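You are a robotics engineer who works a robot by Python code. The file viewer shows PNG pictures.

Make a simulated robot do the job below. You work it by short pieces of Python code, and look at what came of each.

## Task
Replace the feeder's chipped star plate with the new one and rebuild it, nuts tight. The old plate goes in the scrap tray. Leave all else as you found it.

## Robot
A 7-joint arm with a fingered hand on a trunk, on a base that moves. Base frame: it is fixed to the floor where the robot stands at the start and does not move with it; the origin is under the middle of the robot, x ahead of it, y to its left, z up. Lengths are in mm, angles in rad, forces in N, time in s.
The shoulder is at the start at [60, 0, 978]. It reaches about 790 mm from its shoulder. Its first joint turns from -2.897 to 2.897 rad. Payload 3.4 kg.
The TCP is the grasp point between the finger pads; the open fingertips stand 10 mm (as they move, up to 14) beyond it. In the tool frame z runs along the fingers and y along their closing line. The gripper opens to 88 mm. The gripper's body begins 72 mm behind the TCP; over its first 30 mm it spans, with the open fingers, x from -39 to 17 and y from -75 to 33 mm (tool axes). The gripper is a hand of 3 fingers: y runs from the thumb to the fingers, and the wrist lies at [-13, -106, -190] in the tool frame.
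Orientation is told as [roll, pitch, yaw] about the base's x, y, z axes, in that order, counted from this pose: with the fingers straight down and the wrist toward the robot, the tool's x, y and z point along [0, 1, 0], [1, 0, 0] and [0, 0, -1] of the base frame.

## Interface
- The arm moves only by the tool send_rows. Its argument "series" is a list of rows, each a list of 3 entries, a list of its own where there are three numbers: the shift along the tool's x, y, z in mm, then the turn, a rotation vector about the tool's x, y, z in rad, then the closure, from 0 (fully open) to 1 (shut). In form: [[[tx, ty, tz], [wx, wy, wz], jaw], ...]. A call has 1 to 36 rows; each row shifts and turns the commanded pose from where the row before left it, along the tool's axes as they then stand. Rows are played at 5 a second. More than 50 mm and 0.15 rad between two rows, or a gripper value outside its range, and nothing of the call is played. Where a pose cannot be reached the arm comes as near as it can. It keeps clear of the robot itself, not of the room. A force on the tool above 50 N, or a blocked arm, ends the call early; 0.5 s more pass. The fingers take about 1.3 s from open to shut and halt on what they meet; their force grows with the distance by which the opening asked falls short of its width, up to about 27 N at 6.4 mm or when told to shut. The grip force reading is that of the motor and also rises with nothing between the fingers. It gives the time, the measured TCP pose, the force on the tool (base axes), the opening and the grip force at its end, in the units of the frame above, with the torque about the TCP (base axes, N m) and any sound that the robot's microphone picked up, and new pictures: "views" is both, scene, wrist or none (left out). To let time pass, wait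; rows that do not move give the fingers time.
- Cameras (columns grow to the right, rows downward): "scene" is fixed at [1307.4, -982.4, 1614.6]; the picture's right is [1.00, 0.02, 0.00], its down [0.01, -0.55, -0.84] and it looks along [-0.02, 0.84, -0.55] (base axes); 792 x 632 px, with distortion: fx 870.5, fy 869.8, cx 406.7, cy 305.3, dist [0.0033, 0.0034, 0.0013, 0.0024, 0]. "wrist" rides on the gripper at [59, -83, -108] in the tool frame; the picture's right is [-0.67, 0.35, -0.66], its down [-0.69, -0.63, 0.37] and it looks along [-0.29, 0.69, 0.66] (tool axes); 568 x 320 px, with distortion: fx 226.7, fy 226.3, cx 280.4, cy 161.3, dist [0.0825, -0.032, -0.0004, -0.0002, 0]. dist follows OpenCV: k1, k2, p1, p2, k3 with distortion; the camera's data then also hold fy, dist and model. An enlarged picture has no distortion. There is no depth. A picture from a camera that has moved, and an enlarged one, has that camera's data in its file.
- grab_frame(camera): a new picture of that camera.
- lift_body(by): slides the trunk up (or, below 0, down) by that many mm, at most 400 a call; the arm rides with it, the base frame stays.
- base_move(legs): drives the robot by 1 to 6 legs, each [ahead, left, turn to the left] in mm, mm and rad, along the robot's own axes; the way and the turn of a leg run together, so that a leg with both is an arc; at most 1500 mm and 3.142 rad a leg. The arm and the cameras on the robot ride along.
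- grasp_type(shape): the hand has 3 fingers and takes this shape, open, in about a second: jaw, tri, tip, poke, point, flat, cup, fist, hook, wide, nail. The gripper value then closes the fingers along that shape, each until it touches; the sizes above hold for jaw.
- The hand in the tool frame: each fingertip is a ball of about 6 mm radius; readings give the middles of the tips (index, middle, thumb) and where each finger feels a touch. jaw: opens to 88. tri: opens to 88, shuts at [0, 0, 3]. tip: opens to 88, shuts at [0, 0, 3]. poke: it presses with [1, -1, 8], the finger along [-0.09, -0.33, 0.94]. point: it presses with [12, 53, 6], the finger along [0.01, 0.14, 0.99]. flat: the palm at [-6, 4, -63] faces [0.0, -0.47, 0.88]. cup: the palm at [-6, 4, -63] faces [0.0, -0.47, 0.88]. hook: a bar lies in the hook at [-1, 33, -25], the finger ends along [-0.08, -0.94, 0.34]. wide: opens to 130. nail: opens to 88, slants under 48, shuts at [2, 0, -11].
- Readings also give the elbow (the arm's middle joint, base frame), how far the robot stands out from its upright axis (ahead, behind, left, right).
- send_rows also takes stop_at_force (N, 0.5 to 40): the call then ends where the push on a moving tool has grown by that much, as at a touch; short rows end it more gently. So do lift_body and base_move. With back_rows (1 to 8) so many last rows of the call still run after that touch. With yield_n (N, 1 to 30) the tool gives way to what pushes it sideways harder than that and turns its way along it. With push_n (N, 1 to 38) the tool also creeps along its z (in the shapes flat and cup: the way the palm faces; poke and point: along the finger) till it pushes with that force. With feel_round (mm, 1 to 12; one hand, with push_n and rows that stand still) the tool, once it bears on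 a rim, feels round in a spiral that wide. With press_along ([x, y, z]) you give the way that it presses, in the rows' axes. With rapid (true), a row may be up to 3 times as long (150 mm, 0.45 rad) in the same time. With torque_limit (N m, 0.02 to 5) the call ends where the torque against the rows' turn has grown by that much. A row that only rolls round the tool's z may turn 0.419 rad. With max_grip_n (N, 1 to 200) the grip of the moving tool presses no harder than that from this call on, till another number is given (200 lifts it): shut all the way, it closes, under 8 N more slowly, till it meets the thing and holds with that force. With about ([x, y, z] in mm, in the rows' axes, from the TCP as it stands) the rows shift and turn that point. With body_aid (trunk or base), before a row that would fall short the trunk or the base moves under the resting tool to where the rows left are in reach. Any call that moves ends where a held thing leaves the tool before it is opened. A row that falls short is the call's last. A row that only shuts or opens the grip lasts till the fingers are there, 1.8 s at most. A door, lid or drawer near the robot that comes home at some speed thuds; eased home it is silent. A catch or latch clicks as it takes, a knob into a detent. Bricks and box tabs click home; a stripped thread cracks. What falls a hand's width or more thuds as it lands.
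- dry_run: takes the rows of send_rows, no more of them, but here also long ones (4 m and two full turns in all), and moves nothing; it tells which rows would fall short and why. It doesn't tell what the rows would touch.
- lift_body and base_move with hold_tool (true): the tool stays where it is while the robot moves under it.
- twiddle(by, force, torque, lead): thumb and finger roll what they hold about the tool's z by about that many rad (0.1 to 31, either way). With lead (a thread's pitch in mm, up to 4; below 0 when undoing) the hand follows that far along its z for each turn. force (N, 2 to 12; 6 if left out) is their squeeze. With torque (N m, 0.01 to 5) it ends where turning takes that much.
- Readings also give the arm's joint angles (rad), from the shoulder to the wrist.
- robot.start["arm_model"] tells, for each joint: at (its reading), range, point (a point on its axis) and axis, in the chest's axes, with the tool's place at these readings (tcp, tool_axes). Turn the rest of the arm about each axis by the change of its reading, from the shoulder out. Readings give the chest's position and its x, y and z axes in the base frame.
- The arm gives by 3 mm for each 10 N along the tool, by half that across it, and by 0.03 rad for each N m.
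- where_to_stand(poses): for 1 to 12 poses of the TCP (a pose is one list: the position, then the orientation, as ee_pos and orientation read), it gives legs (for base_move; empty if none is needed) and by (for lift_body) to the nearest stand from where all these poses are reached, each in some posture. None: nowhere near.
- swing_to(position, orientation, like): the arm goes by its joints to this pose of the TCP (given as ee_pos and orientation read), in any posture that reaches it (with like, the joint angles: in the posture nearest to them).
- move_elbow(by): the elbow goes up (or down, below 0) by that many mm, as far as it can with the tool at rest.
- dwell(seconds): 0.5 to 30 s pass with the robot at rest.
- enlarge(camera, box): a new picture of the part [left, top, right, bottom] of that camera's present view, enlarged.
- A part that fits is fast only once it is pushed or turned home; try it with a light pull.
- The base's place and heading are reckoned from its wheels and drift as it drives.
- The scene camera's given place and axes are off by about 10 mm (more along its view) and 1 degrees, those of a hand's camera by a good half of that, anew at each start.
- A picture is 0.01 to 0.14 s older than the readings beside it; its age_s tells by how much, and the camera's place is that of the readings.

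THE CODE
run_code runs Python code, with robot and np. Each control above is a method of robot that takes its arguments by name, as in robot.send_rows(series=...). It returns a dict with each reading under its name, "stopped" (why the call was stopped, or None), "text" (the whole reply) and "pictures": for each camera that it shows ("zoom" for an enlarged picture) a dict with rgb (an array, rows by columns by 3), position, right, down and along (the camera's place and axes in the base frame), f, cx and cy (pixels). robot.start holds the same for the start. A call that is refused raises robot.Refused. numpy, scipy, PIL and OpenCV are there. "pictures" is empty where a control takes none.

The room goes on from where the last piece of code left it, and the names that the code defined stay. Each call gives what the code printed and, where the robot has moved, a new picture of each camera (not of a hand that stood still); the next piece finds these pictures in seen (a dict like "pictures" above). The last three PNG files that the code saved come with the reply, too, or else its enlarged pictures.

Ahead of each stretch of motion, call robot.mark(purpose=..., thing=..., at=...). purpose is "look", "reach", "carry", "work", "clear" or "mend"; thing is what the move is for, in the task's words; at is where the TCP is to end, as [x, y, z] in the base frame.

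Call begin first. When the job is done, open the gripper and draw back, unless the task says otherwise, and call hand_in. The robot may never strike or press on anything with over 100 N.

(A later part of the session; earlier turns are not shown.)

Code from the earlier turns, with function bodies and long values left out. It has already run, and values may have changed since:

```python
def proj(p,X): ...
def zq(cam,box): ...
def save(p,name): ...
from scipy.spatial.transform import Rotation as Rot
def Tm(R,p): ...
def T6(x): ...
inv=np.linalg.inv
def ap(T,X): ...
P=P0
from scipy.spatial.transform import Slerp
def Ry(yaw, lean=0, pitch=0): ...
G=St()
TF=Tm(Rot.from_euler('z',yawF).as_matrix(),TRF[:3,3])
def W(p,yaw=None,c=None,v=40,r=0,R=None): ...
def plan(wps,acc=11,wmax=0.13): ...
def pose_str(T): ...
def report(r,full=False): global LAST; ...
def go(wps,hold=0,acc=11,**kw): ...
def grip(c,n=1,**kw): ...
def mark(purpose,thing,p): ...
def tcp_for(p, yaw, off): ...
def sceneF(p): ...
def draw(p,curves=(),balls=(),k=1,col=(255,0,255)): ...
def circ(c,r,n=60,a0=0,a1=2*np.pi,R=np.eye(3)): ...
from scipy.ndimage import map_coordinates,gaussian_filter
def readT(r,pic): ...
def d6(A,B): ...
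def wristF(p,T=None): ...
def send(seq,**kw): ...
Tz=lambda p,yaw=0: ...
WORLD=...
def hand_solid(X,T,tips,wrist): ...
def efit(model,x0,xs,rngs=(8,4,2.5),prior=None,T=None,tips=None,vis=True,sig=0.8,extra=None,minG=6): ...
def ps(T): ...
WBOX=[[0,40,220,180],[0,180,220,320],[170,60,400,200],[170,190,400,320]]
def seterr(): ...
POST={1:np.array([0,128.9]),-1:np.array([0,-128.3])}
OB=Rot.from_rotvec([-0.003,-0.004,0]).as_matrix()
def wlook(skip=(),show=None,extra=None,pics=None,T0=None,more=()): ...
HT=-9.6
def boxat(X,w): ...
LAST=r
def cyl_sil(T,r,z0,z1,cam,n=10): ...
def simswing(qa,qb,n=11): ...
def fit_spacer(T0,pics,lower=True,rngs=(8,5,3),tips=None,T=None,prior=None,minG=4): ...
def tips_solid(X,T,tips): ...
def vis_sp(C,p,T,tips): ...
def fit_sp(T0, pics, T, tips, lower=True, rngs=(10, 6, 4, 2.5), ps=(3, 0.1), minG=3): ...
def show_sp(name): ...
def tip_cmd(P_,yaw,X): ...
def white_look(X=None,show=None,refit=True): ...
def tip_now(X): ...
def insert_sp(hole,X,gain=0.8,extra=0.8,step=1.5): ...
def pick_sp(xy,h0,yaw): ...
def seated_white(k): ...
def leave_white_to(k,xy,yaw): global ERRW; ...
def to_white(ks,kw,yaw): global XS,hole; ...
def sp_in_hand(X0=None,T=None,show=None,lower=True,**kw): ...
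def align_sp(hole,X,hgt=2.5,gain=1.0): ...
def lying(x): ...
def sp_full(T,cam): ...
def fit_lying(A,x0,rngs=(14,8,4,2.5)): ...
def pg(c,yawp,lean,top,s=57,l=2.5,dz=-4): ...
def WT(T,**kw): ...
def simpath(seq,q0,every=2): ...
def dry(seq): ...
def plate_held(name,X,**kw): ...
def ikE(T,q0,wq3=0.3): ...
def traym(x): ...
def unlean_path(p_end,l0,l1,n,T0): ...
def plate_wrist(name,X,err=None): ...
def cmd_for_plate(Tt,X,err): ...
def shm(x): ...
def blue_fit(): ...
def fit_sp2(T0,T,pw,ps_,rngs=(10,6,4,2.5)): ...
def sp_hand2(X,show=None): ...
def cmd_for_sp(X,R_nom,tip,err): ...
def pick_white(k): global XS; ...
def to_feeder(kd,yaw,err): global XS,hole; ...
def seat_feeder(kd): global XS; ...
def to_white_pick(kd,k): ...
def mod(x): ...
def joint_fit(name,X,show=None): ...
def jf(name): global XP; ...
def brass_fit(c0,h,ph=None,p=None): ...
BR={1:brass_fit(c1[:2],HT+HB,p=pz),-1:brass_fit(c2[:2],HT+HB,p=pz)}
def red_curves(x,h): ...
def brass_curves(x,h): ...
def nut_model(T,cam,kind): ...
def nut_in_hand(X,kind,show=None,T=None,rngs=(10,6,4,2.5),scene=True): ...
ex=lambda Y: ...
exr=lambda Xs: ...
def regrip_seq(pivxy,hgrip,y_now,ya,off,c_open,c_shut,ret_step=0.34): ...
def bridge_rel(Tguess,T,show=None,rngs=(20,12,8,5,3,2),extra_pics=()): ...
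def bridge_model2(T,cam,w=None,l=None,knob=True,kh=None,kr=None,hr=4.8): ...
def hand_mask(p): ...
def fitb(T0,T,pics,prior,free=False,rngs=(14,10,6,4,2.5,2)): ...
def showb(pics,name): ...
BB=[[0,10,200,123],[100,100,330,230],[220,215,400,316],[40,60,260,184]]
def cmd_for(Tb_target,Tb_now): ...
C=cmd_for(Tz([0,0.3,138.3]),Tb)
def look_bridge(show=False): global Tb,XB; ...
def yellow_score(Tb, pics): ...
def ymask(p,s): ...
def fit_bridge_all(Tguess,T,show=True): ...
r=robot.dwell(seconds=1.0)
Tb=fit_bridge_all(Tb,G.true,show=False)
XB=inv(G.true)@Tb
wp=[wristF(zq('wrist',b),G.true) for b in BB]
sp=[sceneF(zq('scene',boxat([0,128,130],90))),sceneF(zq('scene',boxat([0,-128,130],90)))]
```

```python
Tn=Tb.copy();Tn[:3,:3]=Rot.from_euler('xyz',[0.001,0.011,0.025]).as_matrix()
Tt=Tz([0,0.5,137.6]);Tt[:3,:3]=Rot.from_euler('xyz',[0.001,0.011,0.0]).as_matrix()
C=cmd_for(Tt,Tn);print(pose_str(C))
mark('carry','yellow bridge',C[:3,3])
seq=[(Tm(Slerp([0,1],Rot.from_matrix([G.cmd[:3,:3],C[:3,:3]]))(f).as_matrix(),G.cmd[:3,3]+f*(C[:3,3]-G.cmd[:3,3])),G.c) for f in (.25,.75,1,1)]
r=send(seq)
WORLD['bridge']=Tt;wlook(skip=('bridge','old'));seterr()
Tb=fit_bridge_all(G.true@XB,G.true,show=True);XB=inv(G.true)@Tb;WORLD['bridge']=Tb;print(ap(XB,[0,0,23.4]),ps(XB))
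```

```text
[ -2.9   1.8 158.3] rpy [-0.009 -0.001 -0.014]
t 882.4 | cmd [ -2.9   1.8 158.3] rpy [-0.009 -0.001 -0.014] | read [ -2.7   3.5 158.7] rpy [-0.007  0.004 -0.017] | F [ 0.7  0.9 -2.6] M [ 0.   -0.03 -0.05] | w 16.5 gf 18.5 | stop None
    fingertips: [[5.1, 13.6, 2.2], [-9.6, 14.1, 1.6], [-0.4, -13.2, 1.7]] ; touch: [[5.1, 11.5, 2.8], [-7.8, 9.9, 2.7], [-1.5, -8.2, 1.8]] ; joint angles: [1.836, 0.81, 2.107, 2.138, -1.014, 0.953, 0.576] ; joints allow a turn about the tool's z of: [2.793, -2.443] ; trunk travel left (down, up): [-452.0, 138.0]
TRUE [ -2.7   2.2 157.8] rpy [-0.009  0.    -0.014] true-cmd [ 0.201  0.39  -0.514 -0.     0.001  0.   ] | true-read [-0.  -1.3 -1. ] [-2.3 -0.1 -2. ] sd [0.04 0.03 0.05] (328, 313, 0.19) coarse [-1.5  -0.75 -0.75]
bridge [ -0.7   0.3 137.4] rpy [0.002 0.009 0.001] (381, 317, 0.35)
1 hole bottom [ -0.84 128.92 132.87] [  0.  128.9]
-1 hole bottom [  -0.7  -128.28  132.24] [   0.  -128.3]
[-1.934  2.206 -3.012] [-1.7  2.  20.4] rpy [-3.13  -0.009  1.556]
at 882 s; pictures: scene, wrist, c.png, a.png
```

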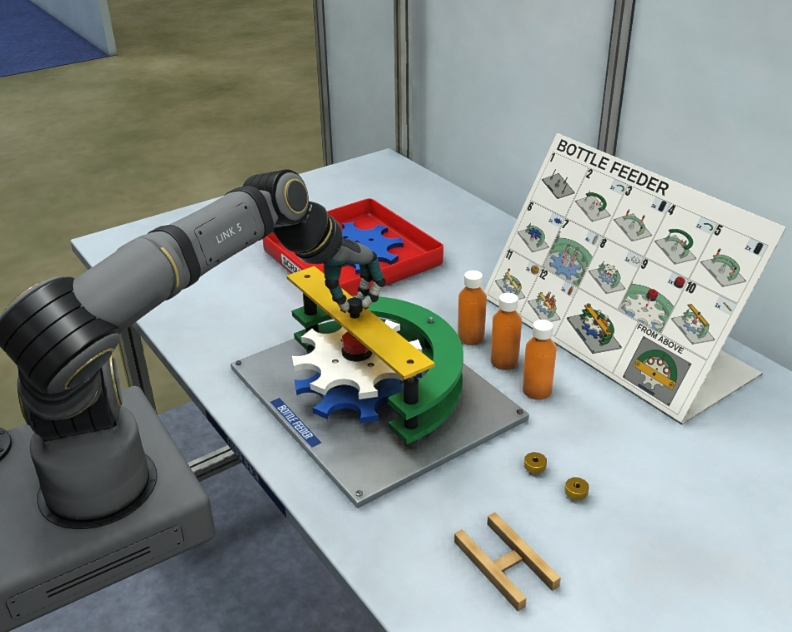

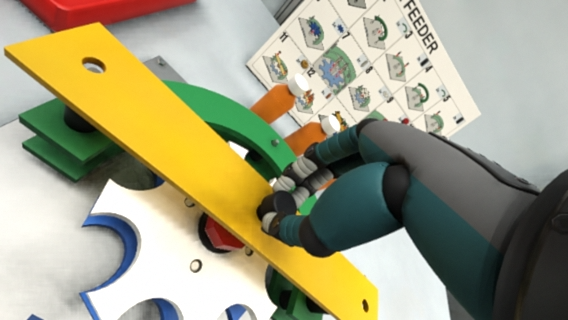

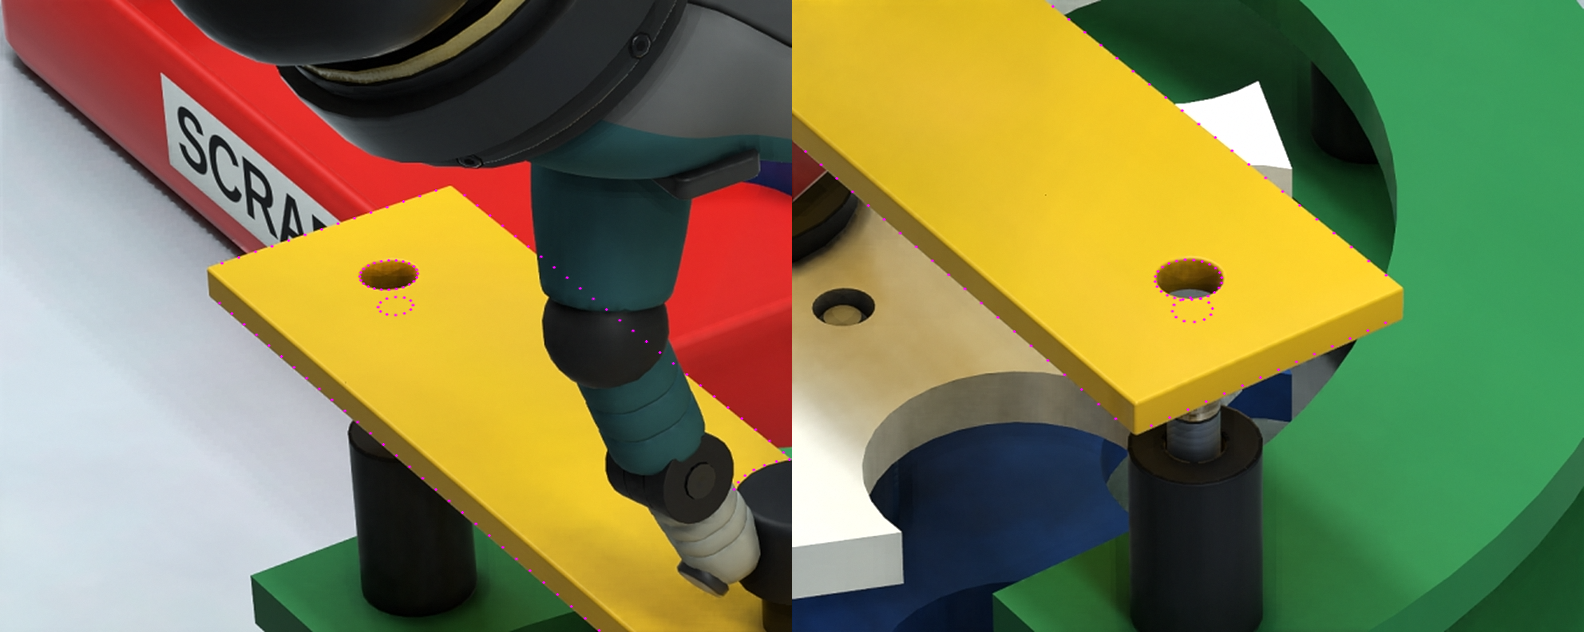

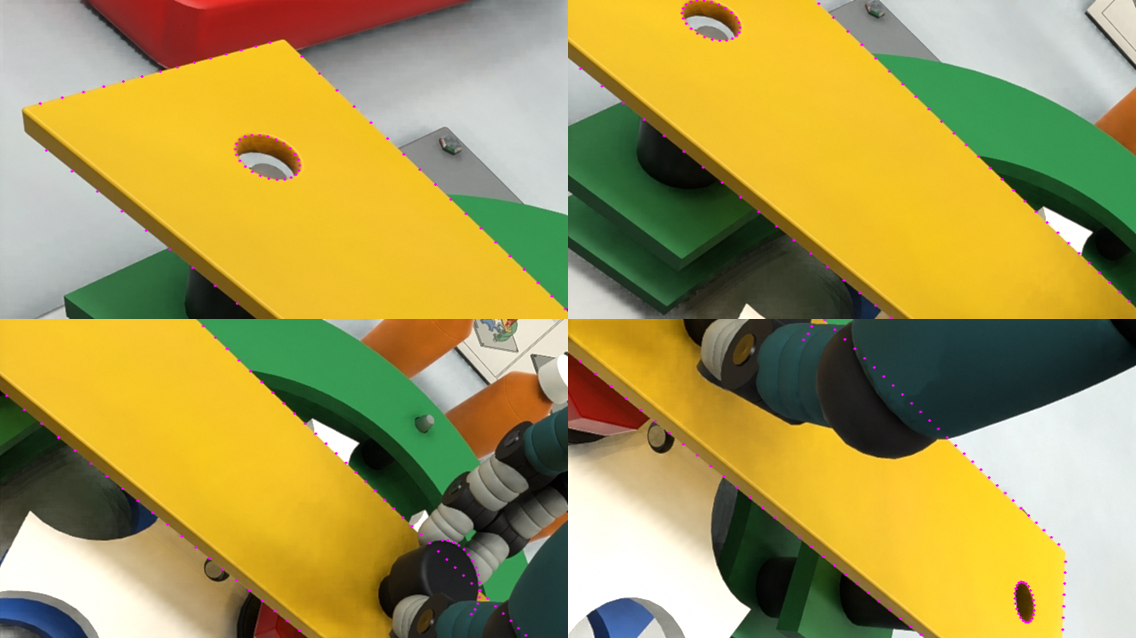

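```python
p0=G.cmd[:3,3].copy();seq=[]
for d in [1,2.5,4.5,7,10,13,16,19,21.5,23.5,25,26,27]:
    T_=G.cmd.copy();T_[:3,3]=p0+[0.4*min(1,d/2.5),0,-d];seq.append((T_,G.c))
mark('carry','yellow bridge',seq[-2][0][:3,3])
r=send(seq,stop_at_force=4)
WORLD['bridge']=Tm(G.cmd[:3,:3],G.cmd[:3,3]+G.err)@XB;wlook(skip=('bridge','old'));seterr()
Tb=fit_bridge_all(G.true@XB,G.true,show=True);XB=inv(G.true)@Tb;WORLD['bridge']=Tb;print(ap(XB,[0,0,23.4]),ps(XB))
```

```text
t 885.8 | cmd [ -2.5   1.8 135.1] rpy [-0.009 -0.001 -0.014] | read [ -2.2   1.9 135.1] rpy [-0.007  0.004 -0.017] | F [0.1 0.6 0. ] M [-0.03 -0.03  0.  ] | w 16.5 gf 18.3 | stop stopped in row 13: the force on the tool changed by as much as was asked; the commanded pose now lies on the row's line, as far along as the tool got
    fingertips: [[5.1, 13.6, 2.2], [-8.9, 12.5, 2.1], [-0.4, -13.2, 1.7]] ; touch: [[4.0, 11.3, 3.2], [-8.1, 10.2, 1.4], [-0.5, -9.2, 2.1]] ; joint angles: [1.838, 0.799, 2.053, 2.196, -1.058, 0.878, 0.609] ; joints allow a turn about the tool's z of: [2.967, -2.618] ; trunk travel left (down, up): [-452.0, 138.0] ; stopped in row 13: the force on the tool changed by as much as was asked; the commanded pose now lies on the row's line, as far along as the tool got
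TRUE [ -2.    1.8 133.3] rpy [-0.009  0.    -0.014] true-cmd [ 0.498  0.042 -1.829 -0.     0.001  0.   ] | true-read [ 0.2 -0.1 -1.8] [-0.8 -0.6 -0.4] sd [0.04 0.03 0.04] (291, 279, 0.12) coarse [-0.75 -0.75  0.  ]
bridge [  0.1  -0.3 113. ] rpy [0.002 0.002 0.002] (357, 301, 0.38)
1 hole bottom [ -0.23 128.32 108.41] [  0.  128.9]
-1 hole bottom [   0.38 -128.88  107.85] [   0.  -128.3]
[-2.18   2.148 -3.042] [-1.9  2.1 20.4] rpy [-3.13  -0.002  1.554]
at 886 s; pictures: scene, wrist, c.png, a.png
```

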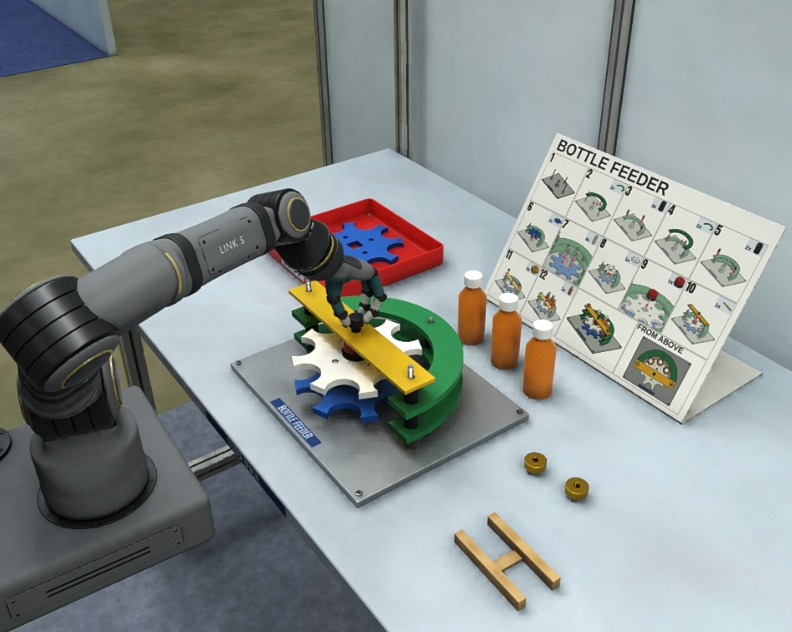

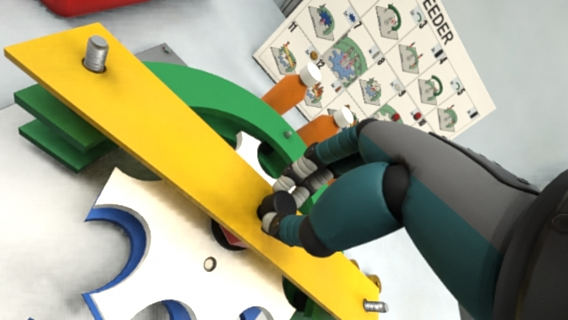

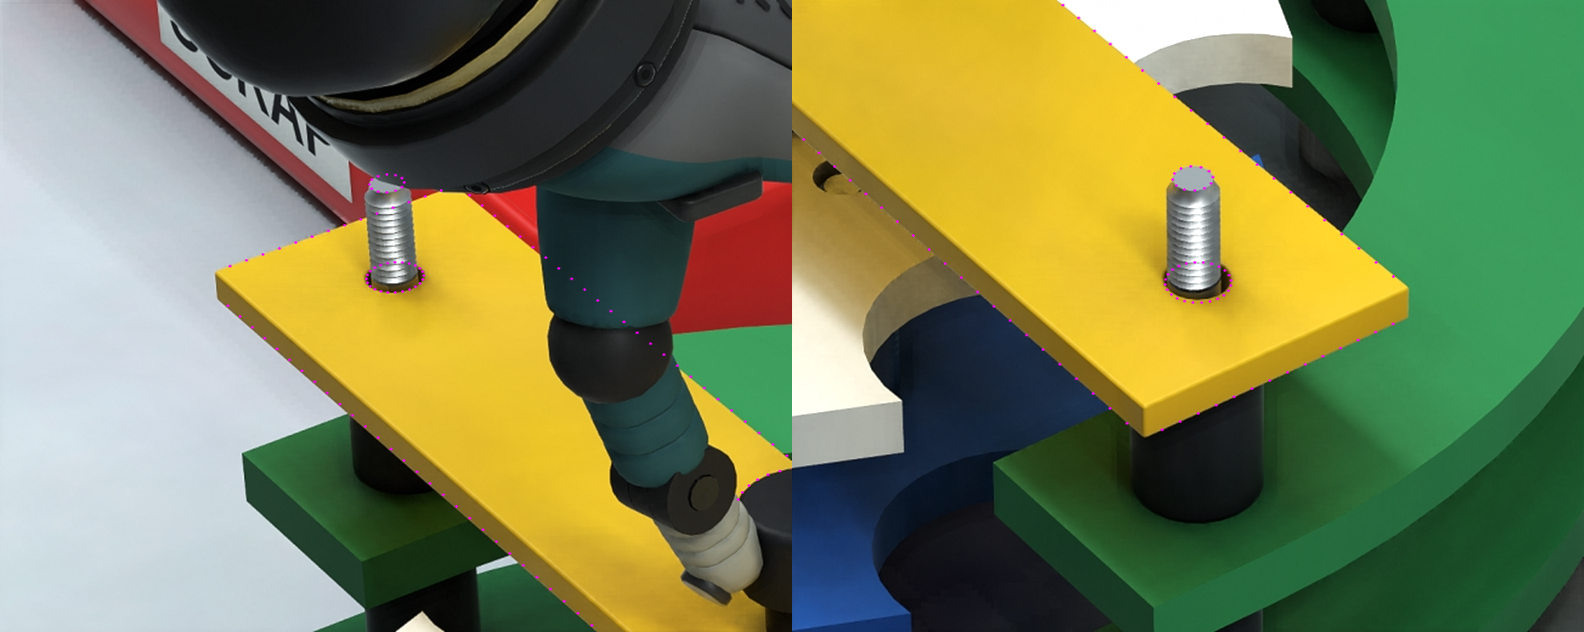

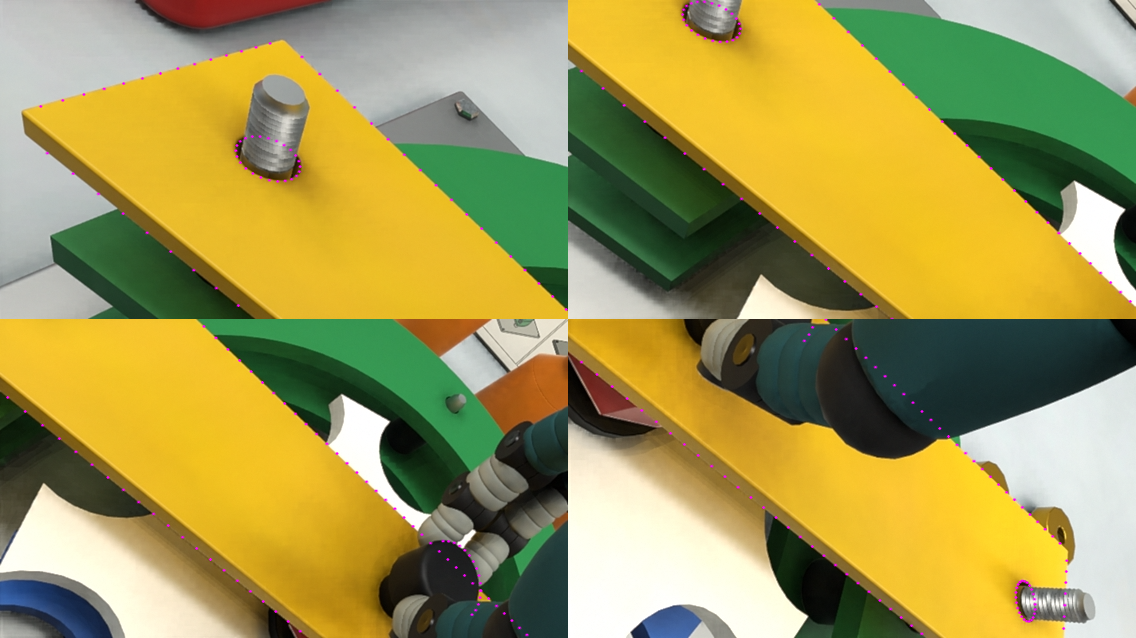

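```python
print(BR)
OFFN=np.array([-1.8,1.0,3.])
def path_to_nut(s,yaw,err):
    x=BR[s];top=HT+17.2
    tgt=tcp_for([x[1],x[2],top+16],yaw,OFFN)-err
    return tgt
p0=G.cmd[:3,3].copy();tgt=path_to_nut(1,-0.5,np.array([-3.5,3.3,0.3]));print(tgt)
wps=[W(p0+[0,0,38],yaw=0,c=0.6,r=20),W([70,-200,172],yaw=-0.35,c=0.54,r=70),W([tgt[0],tgt[1],110],yaw=-0.5,c=0.54,r=60),W(tgt,yaw=-0.5,c=0.54,v=30)]
keepc=G.c;G.c=0.6;seq=[(G.cmd.copy(),0.6)]+plan(wps);G.c=keepc
print(len(seq));dry(seq);simpath(seq,LAST['joint angles'],2)
```

```text
{1: array([   0.62 ,  117.986, -319.805]), -1: array([   0.027,  107.638, -255.141])}
[ 121.471 -321.046   26.3  ]
17
every row is in reach
fingertips at the last pose, as now bent (base frame): [[1502.0, -192.0, 852.0], [1504.0, -206.0, 853.0], [1477.0, -200.0, 853.0]]
0 [ -2.   2. 135.] [ 1.85  0.81  2.07  2.2  -1.06  0.88  0.61] dq 0.01 e 0.0 [-399. -122.  338.]
2 [ -2.   2. 156.] [ 1.84  0.82  2.11  2.14 -1.02  0.95  0.57] dq 0.05 e 0.0 [-399. -124.  337.]
4 [ 15. -46. 173.] [ 1.81  0.82  2.02  2.   -1.01  0.99  0.49] dq 0.08 e 0.0 [-393. -128.  334.]
6 [  41. -119.  172.] [ 1.72  0.83  1.84  1.81 -1.05  1.    0.44] dq 0.10 e 0.0 [-375. -134.  329.]
8 [  67. -191.  166.] [ 1.57  0.87  1.64  1.57 -1.11  1.02  0.4 ] dq 0.12 e 0.0 [-346. -144.  317.]
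10 [  95. -259.  142.] [ 1.39  0.98  1.48  1.3  -1.18  1.03  0.33] dq 0.14 e 0.0 [-308. -157.  289.]
12 [ 117. -310.   99.] [ 1.24  1.11  1.36  1.07 -1.25  1.    0.29] dq 0.08 e 0.0 [-274. -163.  256.]
14 [ 121. -321.   47.] [ 1.23  1.19  1.31  1.08 -1.3   0.91  0.3 ] dq 0.05 e 0.0 [-270. -171.  234.]
16 [ 121. -321.   26.] [ 1.24  1.22  1.28  1.1  -1.32  0.87  0.33] dq 0.01 e 0.0 [-271. -174.  227.]
at 886 s; pictures: scene, wrist
```

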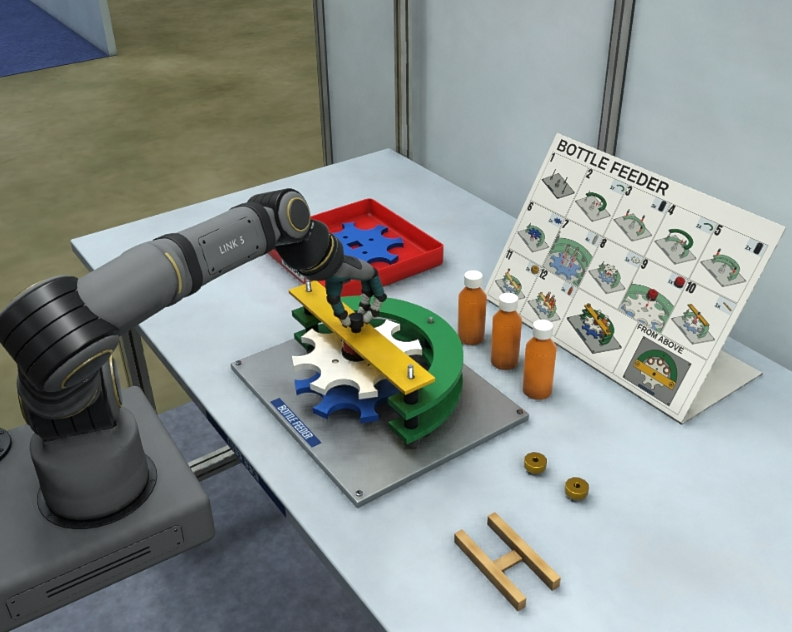

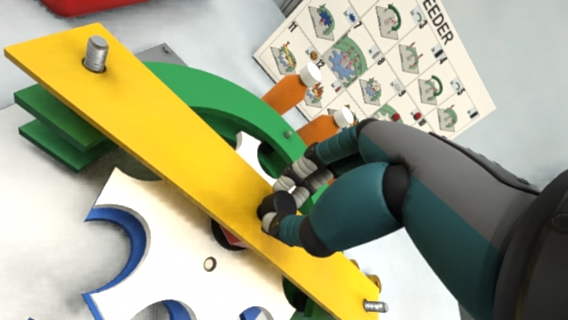

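```python
Tbr=Tz([0.1,-0.2,112.3]);WORLD['bridge']=Tbr
yw=-0.2
tgt=path_to_nut(1,yw,np.array([-3.,3.,0.3]));print(tgt)
wps=[W(p0+[0,0,38],yaw=0,c=0.6,r=20),W([70,-200,172],yaw=-0.15,c=0.54,r=70),W([tgt[0],tgt[1],110],yaw=yw,c=0.54,r=60),W(tgt,yaw=yw,c=0.54,v=30)]
keepc=G.c;G.c=0.6;seq=plan(wps);G.c=keepc
dry([(G.cmd.copy(),0.6)]+seq)
mark('clear','yellow bridge',p0+[0,0,38])
r=grip(0.6)
mark('reach','brass nut',tgt)
r=send(seq)
```

```text
[ 120.363 -320.842   26.3  ]
every row is in reach
fingertips at the last pose, as now bent (base frame): [[1498.0, -189.0, 852.0], [1504.0, -202.0, 853.0], [1477.0, -205.0, 853.0]]
t 887.1 | cmd [ -2.5   1.8 135.1] rpy [-0.009 -0.001 -0.014] | read [ -2.7   2.1 135. ] rpy [-0.007  0.004 -0.017] | F [-0.3 -0.3  0. ] M [-0.02  0.01 -0.01] | w 35.8 gf 0.1 | stop None
    mean force: [0.12, 0.06, -0.21] ; fingertips: [[5.5, 24.0, 2.6], [-9.7, 23.4, 2.9], [0.5, -24.4, 1.6]] ; joint angles: [1.84, 0.799, 2.054, 2.197, -1.058, 0.878, 0.611] ; joints allow a turn about the tool's z of: [2.967, -2.618] ; trunk travel left (down, up): [-452.0, 138.0]
t 890.7 | cmd [ 120.4 -320.8   26.3] rpy [ 0.   0.  -0.2] | read [ 121.2 -319.5   24.1] rpy [ 0.001  0.    -0.199] | F [-0.3 -0.2  0. ] M [0. 0. 0.] | w 40.5 gf 0.1 | stop None
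    fingertips: [[5.2, 25.9, 2.7], [-9.5, 25.8, 2.8], [-0.2, -26.8, 2.0]] ; joint angles: [1.244, 1.314, 1.379, 0.986, -1.15, 0.92, -0.169] ; joints allow a turn about the tool's z of: [1.571, -0.349] ; trunk travel left (down, up): [-452.0, 138.0]
at 891 s; pictures: scene, wrist
```

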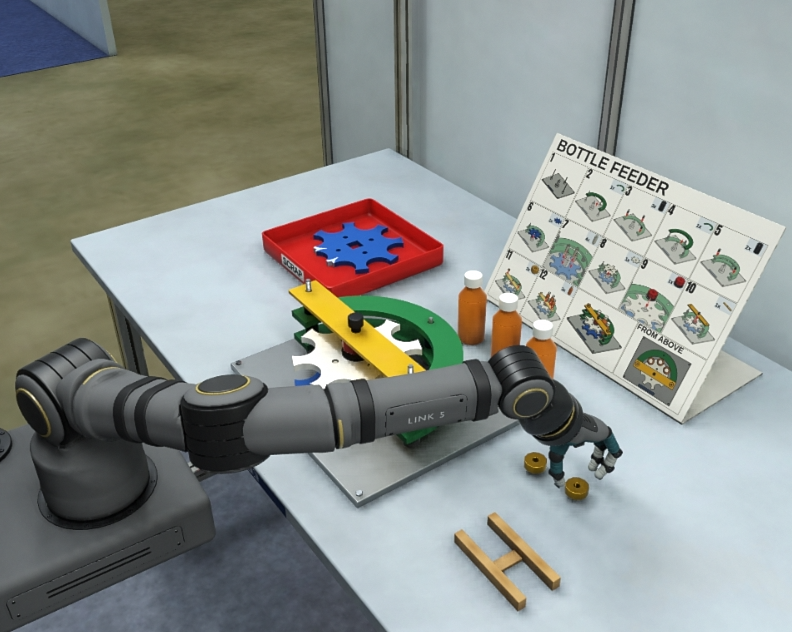

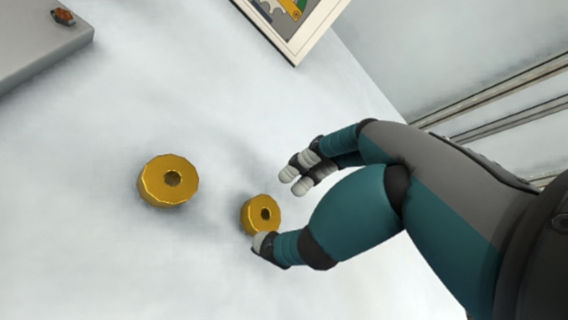

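```python
topT=HT+17.2
def look_nuts(which,err0):
    A_,B_=readT(LAST,zq('wrist',WBOX[0]));T0=G.cmd.copy();T0[:3,:3]=OB@A_[:3,:3];T0[:3,3]+=err0
    pics=[zq('wrist',b) for b in ([110,140,300,247],[200,160,350,245])]
    cs=sum([brass_curves(BR[s],topT) for s in which],[]);tips=LAST['fingertips']
    C=np.concatenate(cs);gm=[]
    for p in pics:
        im=gaussian_filter(p['rgb'].astype(float),(1,1,0));g=np.sqrt((np.gradient(im,axis=0)**2+np.gradient(im,axis=1)**2).sum(2));gm.append(gaussian_filter(np.minimum(g,15),1.5))
    def score(d):
        T=T0.copy();T[:3,3]+=d;s=0
        for p,g in zip(pics,gm):
            uv=proj(wristF(p,T),C);s+=map_coordinates(g,[uv[:,1],uv[:,0]],order=1,cval=0).sum()
        return s
    gs=np.arange(-4.5,4.6,.75);D=np.array(np.meshgrid(gs,gs,gs[2:-2])).reshape(3,-1).T;d=D[np.argmax([score(d) for d in D])];T0[:3,3]+=d
    mod=lambda x:[(wristF(p,T0@T6(x)),cs) for p in pics]
    x,sd,q=efit(mod,np.zeros(6),[1,1,1,.005,.005,.005],rngs=(6,4,2.5),vis=False,prior=lambda x:np.r_[x[:3]/2.,x[3:]/.0005])
    T=T0@T6(x);G.true=T;print('TRUE',pose_str(T),'true-cmd',d6(T,G.cmd).round(3),sd[:3].round(2),q,d)
    ims=[draw(wristF(p,T),cs) for p in pics];hh=min(i.shape[0] for i in ims);save(np.hstack([i[:hh] for i in ims]),'a.png')
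    return T
T=look_nuts((1,-1),np.array([-2,2,-1.]));seterr()
print(ap(inv(T),[BR[1][1],BR[1][2],topT]))
```

```text
TRUE [ 117.4 -317.8   25. ] rpy [-0.001 -0.005 -0.198] true-cmd [-2.932  3.024 -1.255 -0.002 -0.004  0.002] [0.02 0.04 0.05] (171, 146, 0.27) [-1.5   1.5   0.75]
[-1.814  0.85  17.452]
at 891 s; pictures: a.png
```

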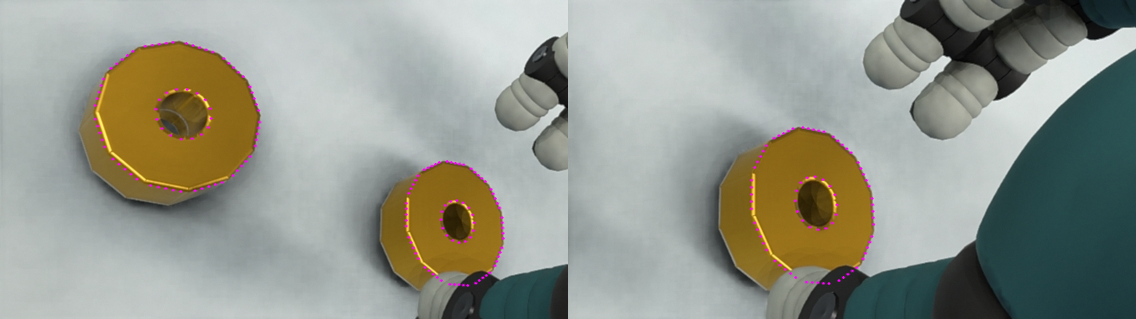

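```python
p=G.cmd[:3,3]+[0,0,-19.8]
mark('reach','brass nut',p)
r=go([W(p,yaw=yw,v=12)],stop_at_force=5)
if not r['stopped']: r=grip(0.8,max_grip_n=10)
G.true=G.true.copy();G.true[:3,3]=G.cmd[:3,3]+G.err
XN=inv(G.true)@Tz([BR[1][1],BR[1][2],topT])@T6([0,0,0,0,0,BR[1][0]])
XN=nut_in_hand(XN,'brass',show='a.png',scene=False)
p0=G.cmd[:3,3].copy()
YL=1.84
tgt=np.array([*POST[1],156.])-Ry(YL)@XN[:3,3];print(tgt)
wps=[W(p0+[0,0,30],yaw=yw,v=20,r=15),W([100,-260,175],yaw=0.0,r=80),W([15,90,175],yaw=1.5,r=30),W(tgt,yaw=YL,v=25)]
seq=plan(wps);print(len(seq));dry(seq);q=simpath(seq,LAST['joint angles'],3)
```

```text
t 892.0 | cmd [ 120.4 -320.8    6.5] rpy [ 0.   0.  -0.2] | read [ 119.4 -320.9    3.2] rpy [ 0.001  0.    -0.199] | F [0.6 0.5 0.6] M [ 0.02 -0.03  0.01] | w 40.5 gf 0.1 | stop None
    fingertips: [[5.2, 25.9, 2.7], [-9.5, 25.8, 2.8], [-0.2, -26.8, 2.0]] ; joint angles: [1.251, 1.339, 1.353, 1.005, -1.159, 0.876, -0.166] ; joints allow a turn about the tool's z of: [1.571, -0.349] ; trunk travel left (down, up): [-452.0, 138.0]
t 893.4 | cmd [ 120.4 -320.8    6.5] rpy [ 0.   0.  -0.2] | read [ 119.3 -320.7    3.1] rpy [ 0.001  0.    -0.199] | F [ 0.2 -0.7  0.1] M [ 0.01 -0.01  0.04] | w 23.2 gf 8.9 | stop None
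    mean force: [0.07, 0.14, -0.01] ; fingertips: [[4.7, 17.2, 3.4], [-9.4, 16.9, 3.6], [0.3, -18.2, 1.4]] ; touch: [[4.8, 14.4, 2.6], [-6.7, 13.1, 2.7], [0.3, -14.1, 2.3]] ; joint angles: [1.251, 1.339, 1.353, 1.005, -1.159, 0.876, -0.166] ; joints allow a turn about the tool's z of: [1.571, -0.349] ; trunk travel left (down, up): [-452.0, 138.0]
brass top [ 115.5  -315.92   12.87] axis [ 0.085 -0.027  0.996] yaw 0.588 | in hand [ 1.5 -2.2 -7.6] (53, 48, 0.22)
[  0.828 131.438 148.364]
23
every row is in reach
fingertips at the last pose, as now bent (base frame): [[1106.0, 99.0, 975.0], [1115.0, 110.0, 975.0], [1137.0, 81.0, 976.0]]
0 [ 120. -321.   12.] [ 1.24  1.33  1.36  0.99 -1.15  0.89 -0.17] dq 0.02 e 0.0 [-269. -181.  202.]
3 [ 115. -304.   75.] [ 1.27  1.23  1.44  1.01 -1.09  1.01 -0.2 ] dq 0.05 e 0.0 [-276. -175.  229.]
6 [  96. -241.  162.] [ 1.34  1.09  1.61  1.12 -0.98  1.18 -0.27] dq 0.07 e 0.0 [-296. -166.  267.]
9 [  76. -161.  175.] [ 1.39  1.12  1.76  1.29 -0.88  1.27 -0.47] dq 0.07 e 0.0 [-308. -171.  265.]
12 [ 54. -72. 175.] [ 1.37  1.16  1.86  1.46 -0.8   1.35 -0.62] dq 0.05 e 0.0 [-303. -173.  258.]
15 [ 33.  16. 175.] [ 1.25  1.2   1.92  1.55 -0.73  1.43 -0.76] dq 0.05 e 0.0 [-276. -166.  252.]
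18 [ 12.  97. 168.] [ 1.05  1.22  1.92  1.57 -0.68  1.51 -0.9 ] dq 0.07 e 0.0 [-234. -145.  246.]
21 [  2. 129. 150.] [ 0.93  1.27  1.89  1.56 -0.68  1.58 -1.04] dq 0.03 e 0.0 [-207. -130.  234.]
22 [  1. 131. 148.] [ 0.92  1.27  1.89  1.56 -0.68  1.58 -1.05] dq 0.01 e 0.0 [-205. -129.  233.]
at 893 s; pictures: scene, wrist, a.png
```

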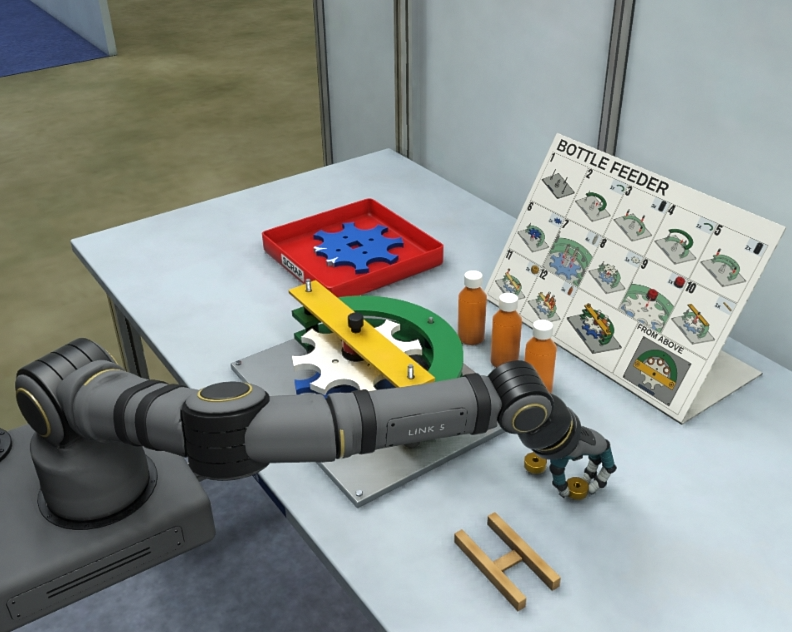

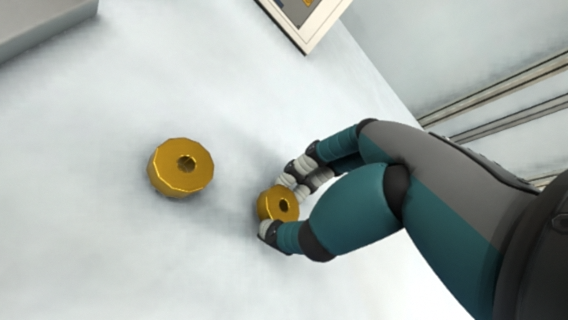

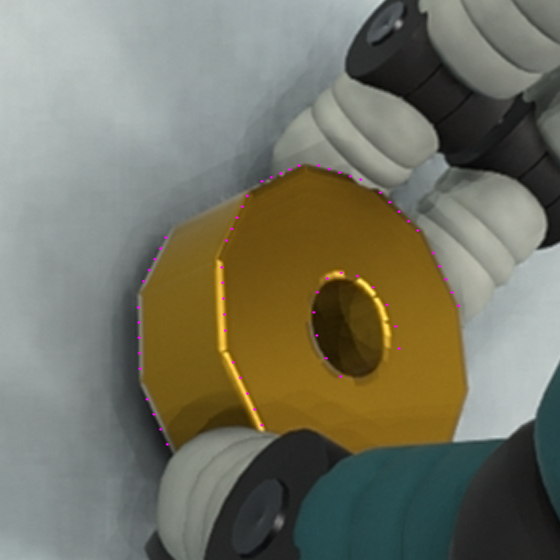

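```python
def nut_in_hand2(X,T,pz=0.3,pt=0.01,scene=False,show=None,rngs=(10,6,4,2.5)):
    """in-hand fit with priors on height and tilt"""
    tips=LAST['fingertips'];T0=T@X
    pics=[wristF(zq('wrist',[200,160,350,245]),T)]+([sceneF(zq('scene',boxat(T0[:3,3]-[0,0,8],132)))] if scene else [])
    def vs(c,p):
        o=np.array(p['position']);d=o-c;d/=np.linalg.norm(d,axis=1)[:,None];Xs=c[:,None]+d[:,None]*np.arange(1.5,230,2.)[None,:,None]
        return ~(tips_solid(Xs,T,tips)|(hand_solid(Xs,T,tips,True)&(ap(inv(T),Xs)[...,2]<-30))).any(1)
    best=None
    for dph in (0,.13,.26,.39):
        T1=T0@T6([0,0,0,0,0,dph])
        masks=[[vs(c,p) for c in nut_model(T1,p['position'],'brass')] for p in pics];base=[[ap(inv(T1),c) for c in nut_model(T1,p['position'],'brass')] for p in pics]
        def mod(x):
            out=[]
            for p,ms,cs in zip(pics,masks,base):
                cc=[]
                for c,m in zip(cs,ms):
                    idx=np.where(m)[0]
                    for run in np.split(idx,np.where(np.diff(idx)>1)[0]+1):
                        if len(run)>=3: cc.append(ap(T1@T6(x),c[run]))
                if cc: out.append((p,cc))
            return out
        try: x,sd,q=efit(mod,np.zeros(6),[1,1,1,.02,.02,.02],rngs=rngs,vis=False,prior=lambda x:np.r_[x[:2]/3,x[2]/pz,x[3:5]/pt,x[5]/.2],minG=3)
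        except Exception: continue
        if best is None or q[1]>best[1][1]: best=(T1@T6(x),q,mod(x))
    T0,q,G.spm=best;X=inv(T)@T0
    print('brass top',T0[:3,3].round(2),'axis',T0[:3,2].round(3),'yaw %.3f'%np.arctan2(T0[1,0],T0[0,0]),'| in hand',X[:3,3].round(1),q)
    if show: show_sp(show)
    return X
T=look_nuts((-1,),G.err);seterr()
XN=inv(T)@Tz([BR[1][1],BR[1][2],topT])@T6([0,0,0,0,0,BR[1][0]]);print(XN[:3,3])
XN=nut_in_hand2(XN,T,pz=0.05,pt=0.003,scene=True,show='b.png')
```

```text
TRUE [ 115.9 -318.3    6.3] rpy [-0.001 -0.005 -0.199] true-cmd [-4.427  2.586 -0.203 -0.002 -0.004  0.001] [0.02 0.06 0.09] (72, 54, 0.2) [-2.25  0.    2.25]
[-1.115  2.321 -1.291]
brass top [ 117.89 -319.76    7.73] axis [-0.004 -0.005  1.   ] yaw 0.605 | in hand [-1.1  2.2 -1.4] (87, 66, 0.5)
at 893 s; pictures: a.png, b.png
```

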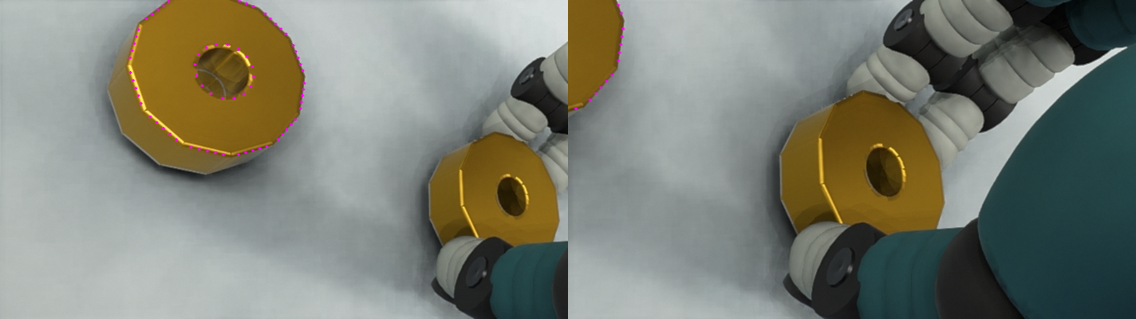

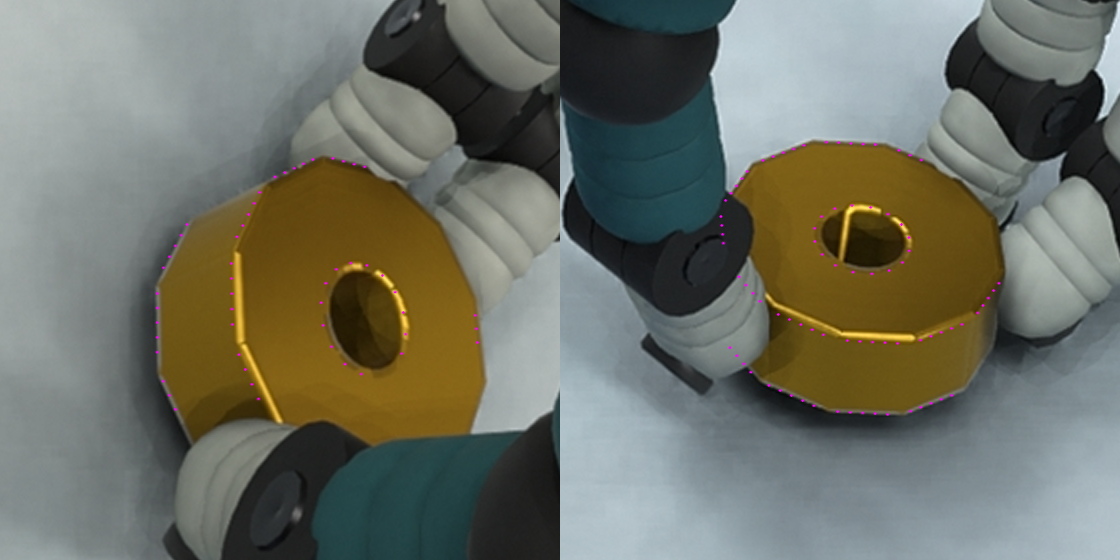

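```python
XN[:3,3]=[-1.4,1.8,-1.9]
WORLD['nuts'][1]=np.array([0,0,-500.])
tgt=np.array([*POST[1],156.])-Ry(YL)@XN[:3,3];print(tgt)
wps=[W(p0+[0,0,30],yaw=yw,v=20,r=15),W([100,-260,178],yaw=0.0,r=80),W([15,90,178],yaw=1.5,r=30),W(tgt,yaw=YL,v=25)]
seq=plan(wps)
mark('carry','brass nut',tgt)
r=send(seq+[seq[-1]])
print(r['elbow'],ap(inv(TF),r['elbow']))
```

```text
[ -0.871 126.792 154.1  ]
t 898.5 | cmd [ -0.9 126.8 154.1] rpy [0.   0.   1.84] | read [ -0.7 127.5 151.5] rpy [0.003 0.    1.841] | F [ 0.2  0.2 -0.4] M [0.04 0.01 0.02] | w 22.1 gf 10.0 | stop None
    fingertips: [[4.7, 17.2, 3.4], [-9.2, 15.7, 2.9], [0.3, -18.2, 1.4]] ; touch: [[4.1, 13.7, 3.5], [-7.5, 12.6, 2.7], [0.7, -13.8, 2.2]] ; joint angles: [0.925, 1.279, 1.904, 1.553, -0.682, 1.599, -1.052] ; joints allow a turn about the tool's z of: [4.363, -0.873] ; trunk travel left (down, up): [-452.0, 138.0]
[1112.4, -239.8, 1067.0] [-204.601 -128.918  235.849]
at 899 s; pictures: scene, wrist
```

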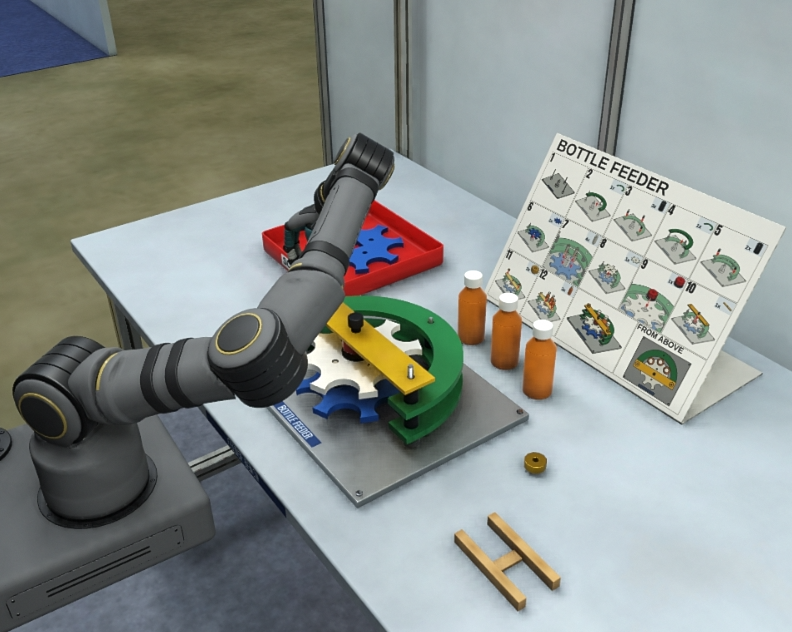

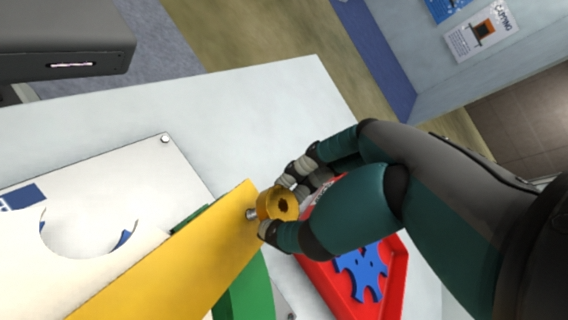

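```python
P['brw']=23.8;P['brl']=148.3
def exn(Xs):
    Y=ap(inv(Tm(G.cmd[:3,:3],G.cmd[:3,3]+G.err)@XN),Xs);return (np.hypot(Y[...,0],Y[...,1])<16.5)&(Y[...,2]<1)&(Y[...,2]>-18)
G.err=np.array([0,0,-1.5]);wlook(skip=('bridge','old'),extra=exn,show='a.png');seterr()
T1=G.true.copy()
wlook(skip=('old',),extra=exn);
G.true=T1
XN2=nut_in_hand2(XN,G.true,pz=0.2,pt=0.02,show='b.png')
p=wristF(zq('wrist',[220,170,330,245]),G.true)
save(draw(p,[circ([*POST[1],h],3.95,24) for h in (113,120,127)]+[circ([*POST[1],131.4],2.9,16)]+nut_model(G.true@XN2,p['position'],'brass')),'c.png')
```

```text
TRUE [  0.6 123.9 152. ] rpy [0.001 0.002 1.84 ] true-cmd [ 1.427 -2.865 -2.132 -0.002  0.001  0.   ] | true-read [ 1.3 -3.5  0.4] [ 0.1 -1.7 -0.8] sd [0.07 0.08 0.1 ] (108, 79, 0.4) coarse [ 0.75 -3.    1.5 ]
TRUE [  0.2 124.  151.8] rpy [0.001 0.001 1.842] true-cmd [ 1.117 -2.776 -2.344 -0.001  0.     0.002] | true-read [ 1.  -3.5  0.2] [-0.2 -1.6 -1. ] sd [0.04 0.06 0.07] (159, 146, 0.3) coarse [-0.75  0.    0.75]
brass top [  1.18 125.43 153.82] axis [0.029 0.021 0.999] yaw -3.113 | in hand [-1.   1.3 -1.9] (41, 36, 0.3)
at 899 s; pictures: a.png, b.png, c.png
```

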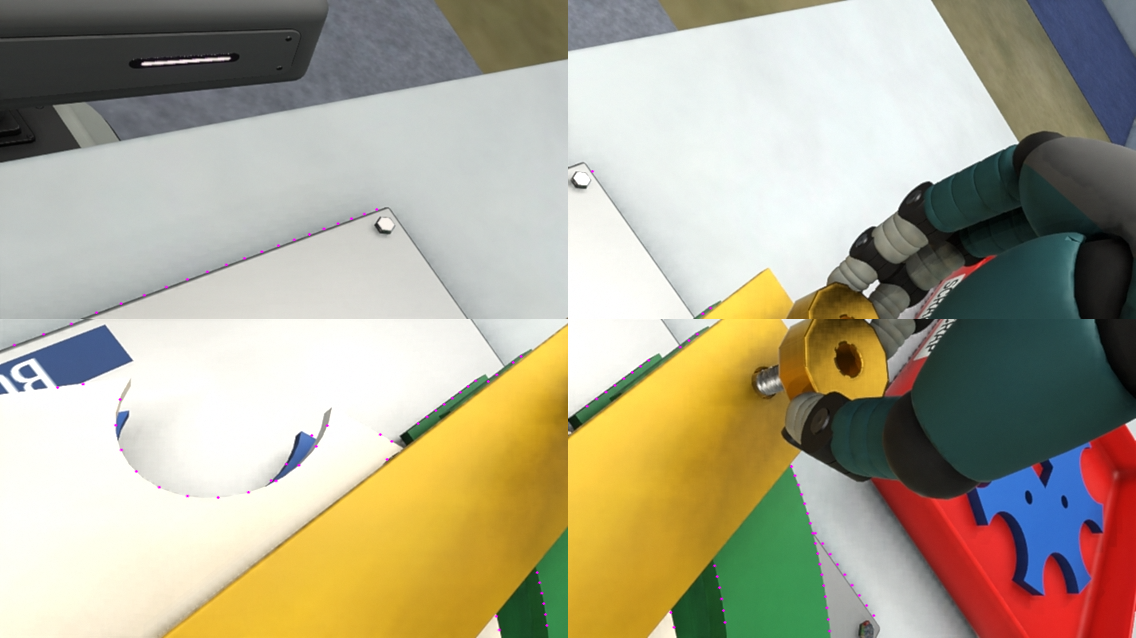

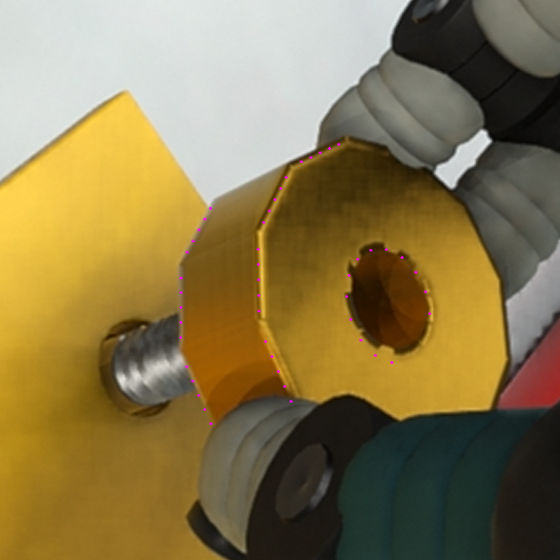

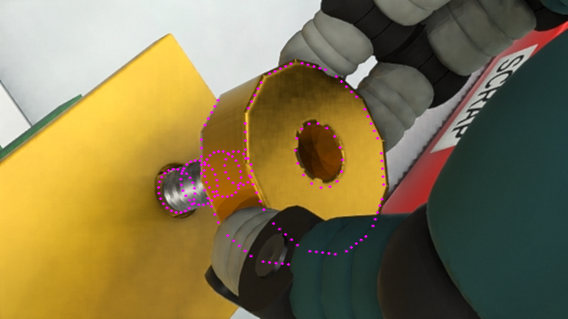

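```python
XN[:3,3]=[-1.1,1.4,-1.9];XN[:3,:3]=XN2[:3,:3]
p=G.cmd[:3,3]+[-0.8,3.6,-3.0]
mark('carry','brass nut',p)
r=go([W(p,yaw=YL,v=5)],hold=1)
wlook(skip=('old',),extra=exn);seterr()
XN2=nut_in_hand2(XN,G.true,pz=0.2,pt=0.02)
Tn=G.true@XN2;print('bottom',ap(Tn,[0,0,-17.2]))
p=wristF(zq('wrist',[220,170,330,245]),G.true)
save(draw(p,[circ([*POST[1],h],3.95,24) for h in (113,120,127)]+[circ([*POST[1],131.4],2.9,16)]+nut_model(G.true@XN2,p['position'],'brass')),'c.png')
```

```text
t 899.5 | cmd [ -1.7 130.4 151.1] rpy [0.   0.   1.84] | read [  0.6 130.3 149.1] rpy [0.005 0.    1.841] | F [ 0.   0.4 -0.3] M [-0.    0.01 -0.02] | w 22.1 gf 10.1 | stop None
    fingertips: [[4.7, 17.2, 3.4], [-9.2, 15.7, 2.9], [0.3, -18.2, 1.4]] ; touch: [[3.9, 13.9, 2.7], [-7.2, 13.1, 2.9], [1.5, -13.8, 2.2]] ; joint angles: [0.922, 1.281, 1.897, 1.566, -0.686, 1.585, -1.047] ; joints allow a turn about the tool's z of: [4.363, -0.873] ; trunk travel left (down, up): [-452.0, 138.0]
TRUE [ -0.4 127.4 149.3] rpy [0.003 0.    1.839] true-cmd [ 1.264 -2.945 -1.8   -0.001  0.003 -0.001] | true-read [-1.  -2.9  0.2] [-1.  -1.6 -0.2] sd [0.04 0.06 0.08] (144, 112, 0.29) coarse [-1.5   0.    0.75]
brass top [  0.08 129.36 151.18] axis [ 0.036 -0.002  0.999] yaw -3.085 | in hand [-1.   1.7 -1.9] (47, 36, 0.24)
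bottom [ -0.546 129.396 133.988]
at 900 s; pictures: scene, wrist, c.png
```

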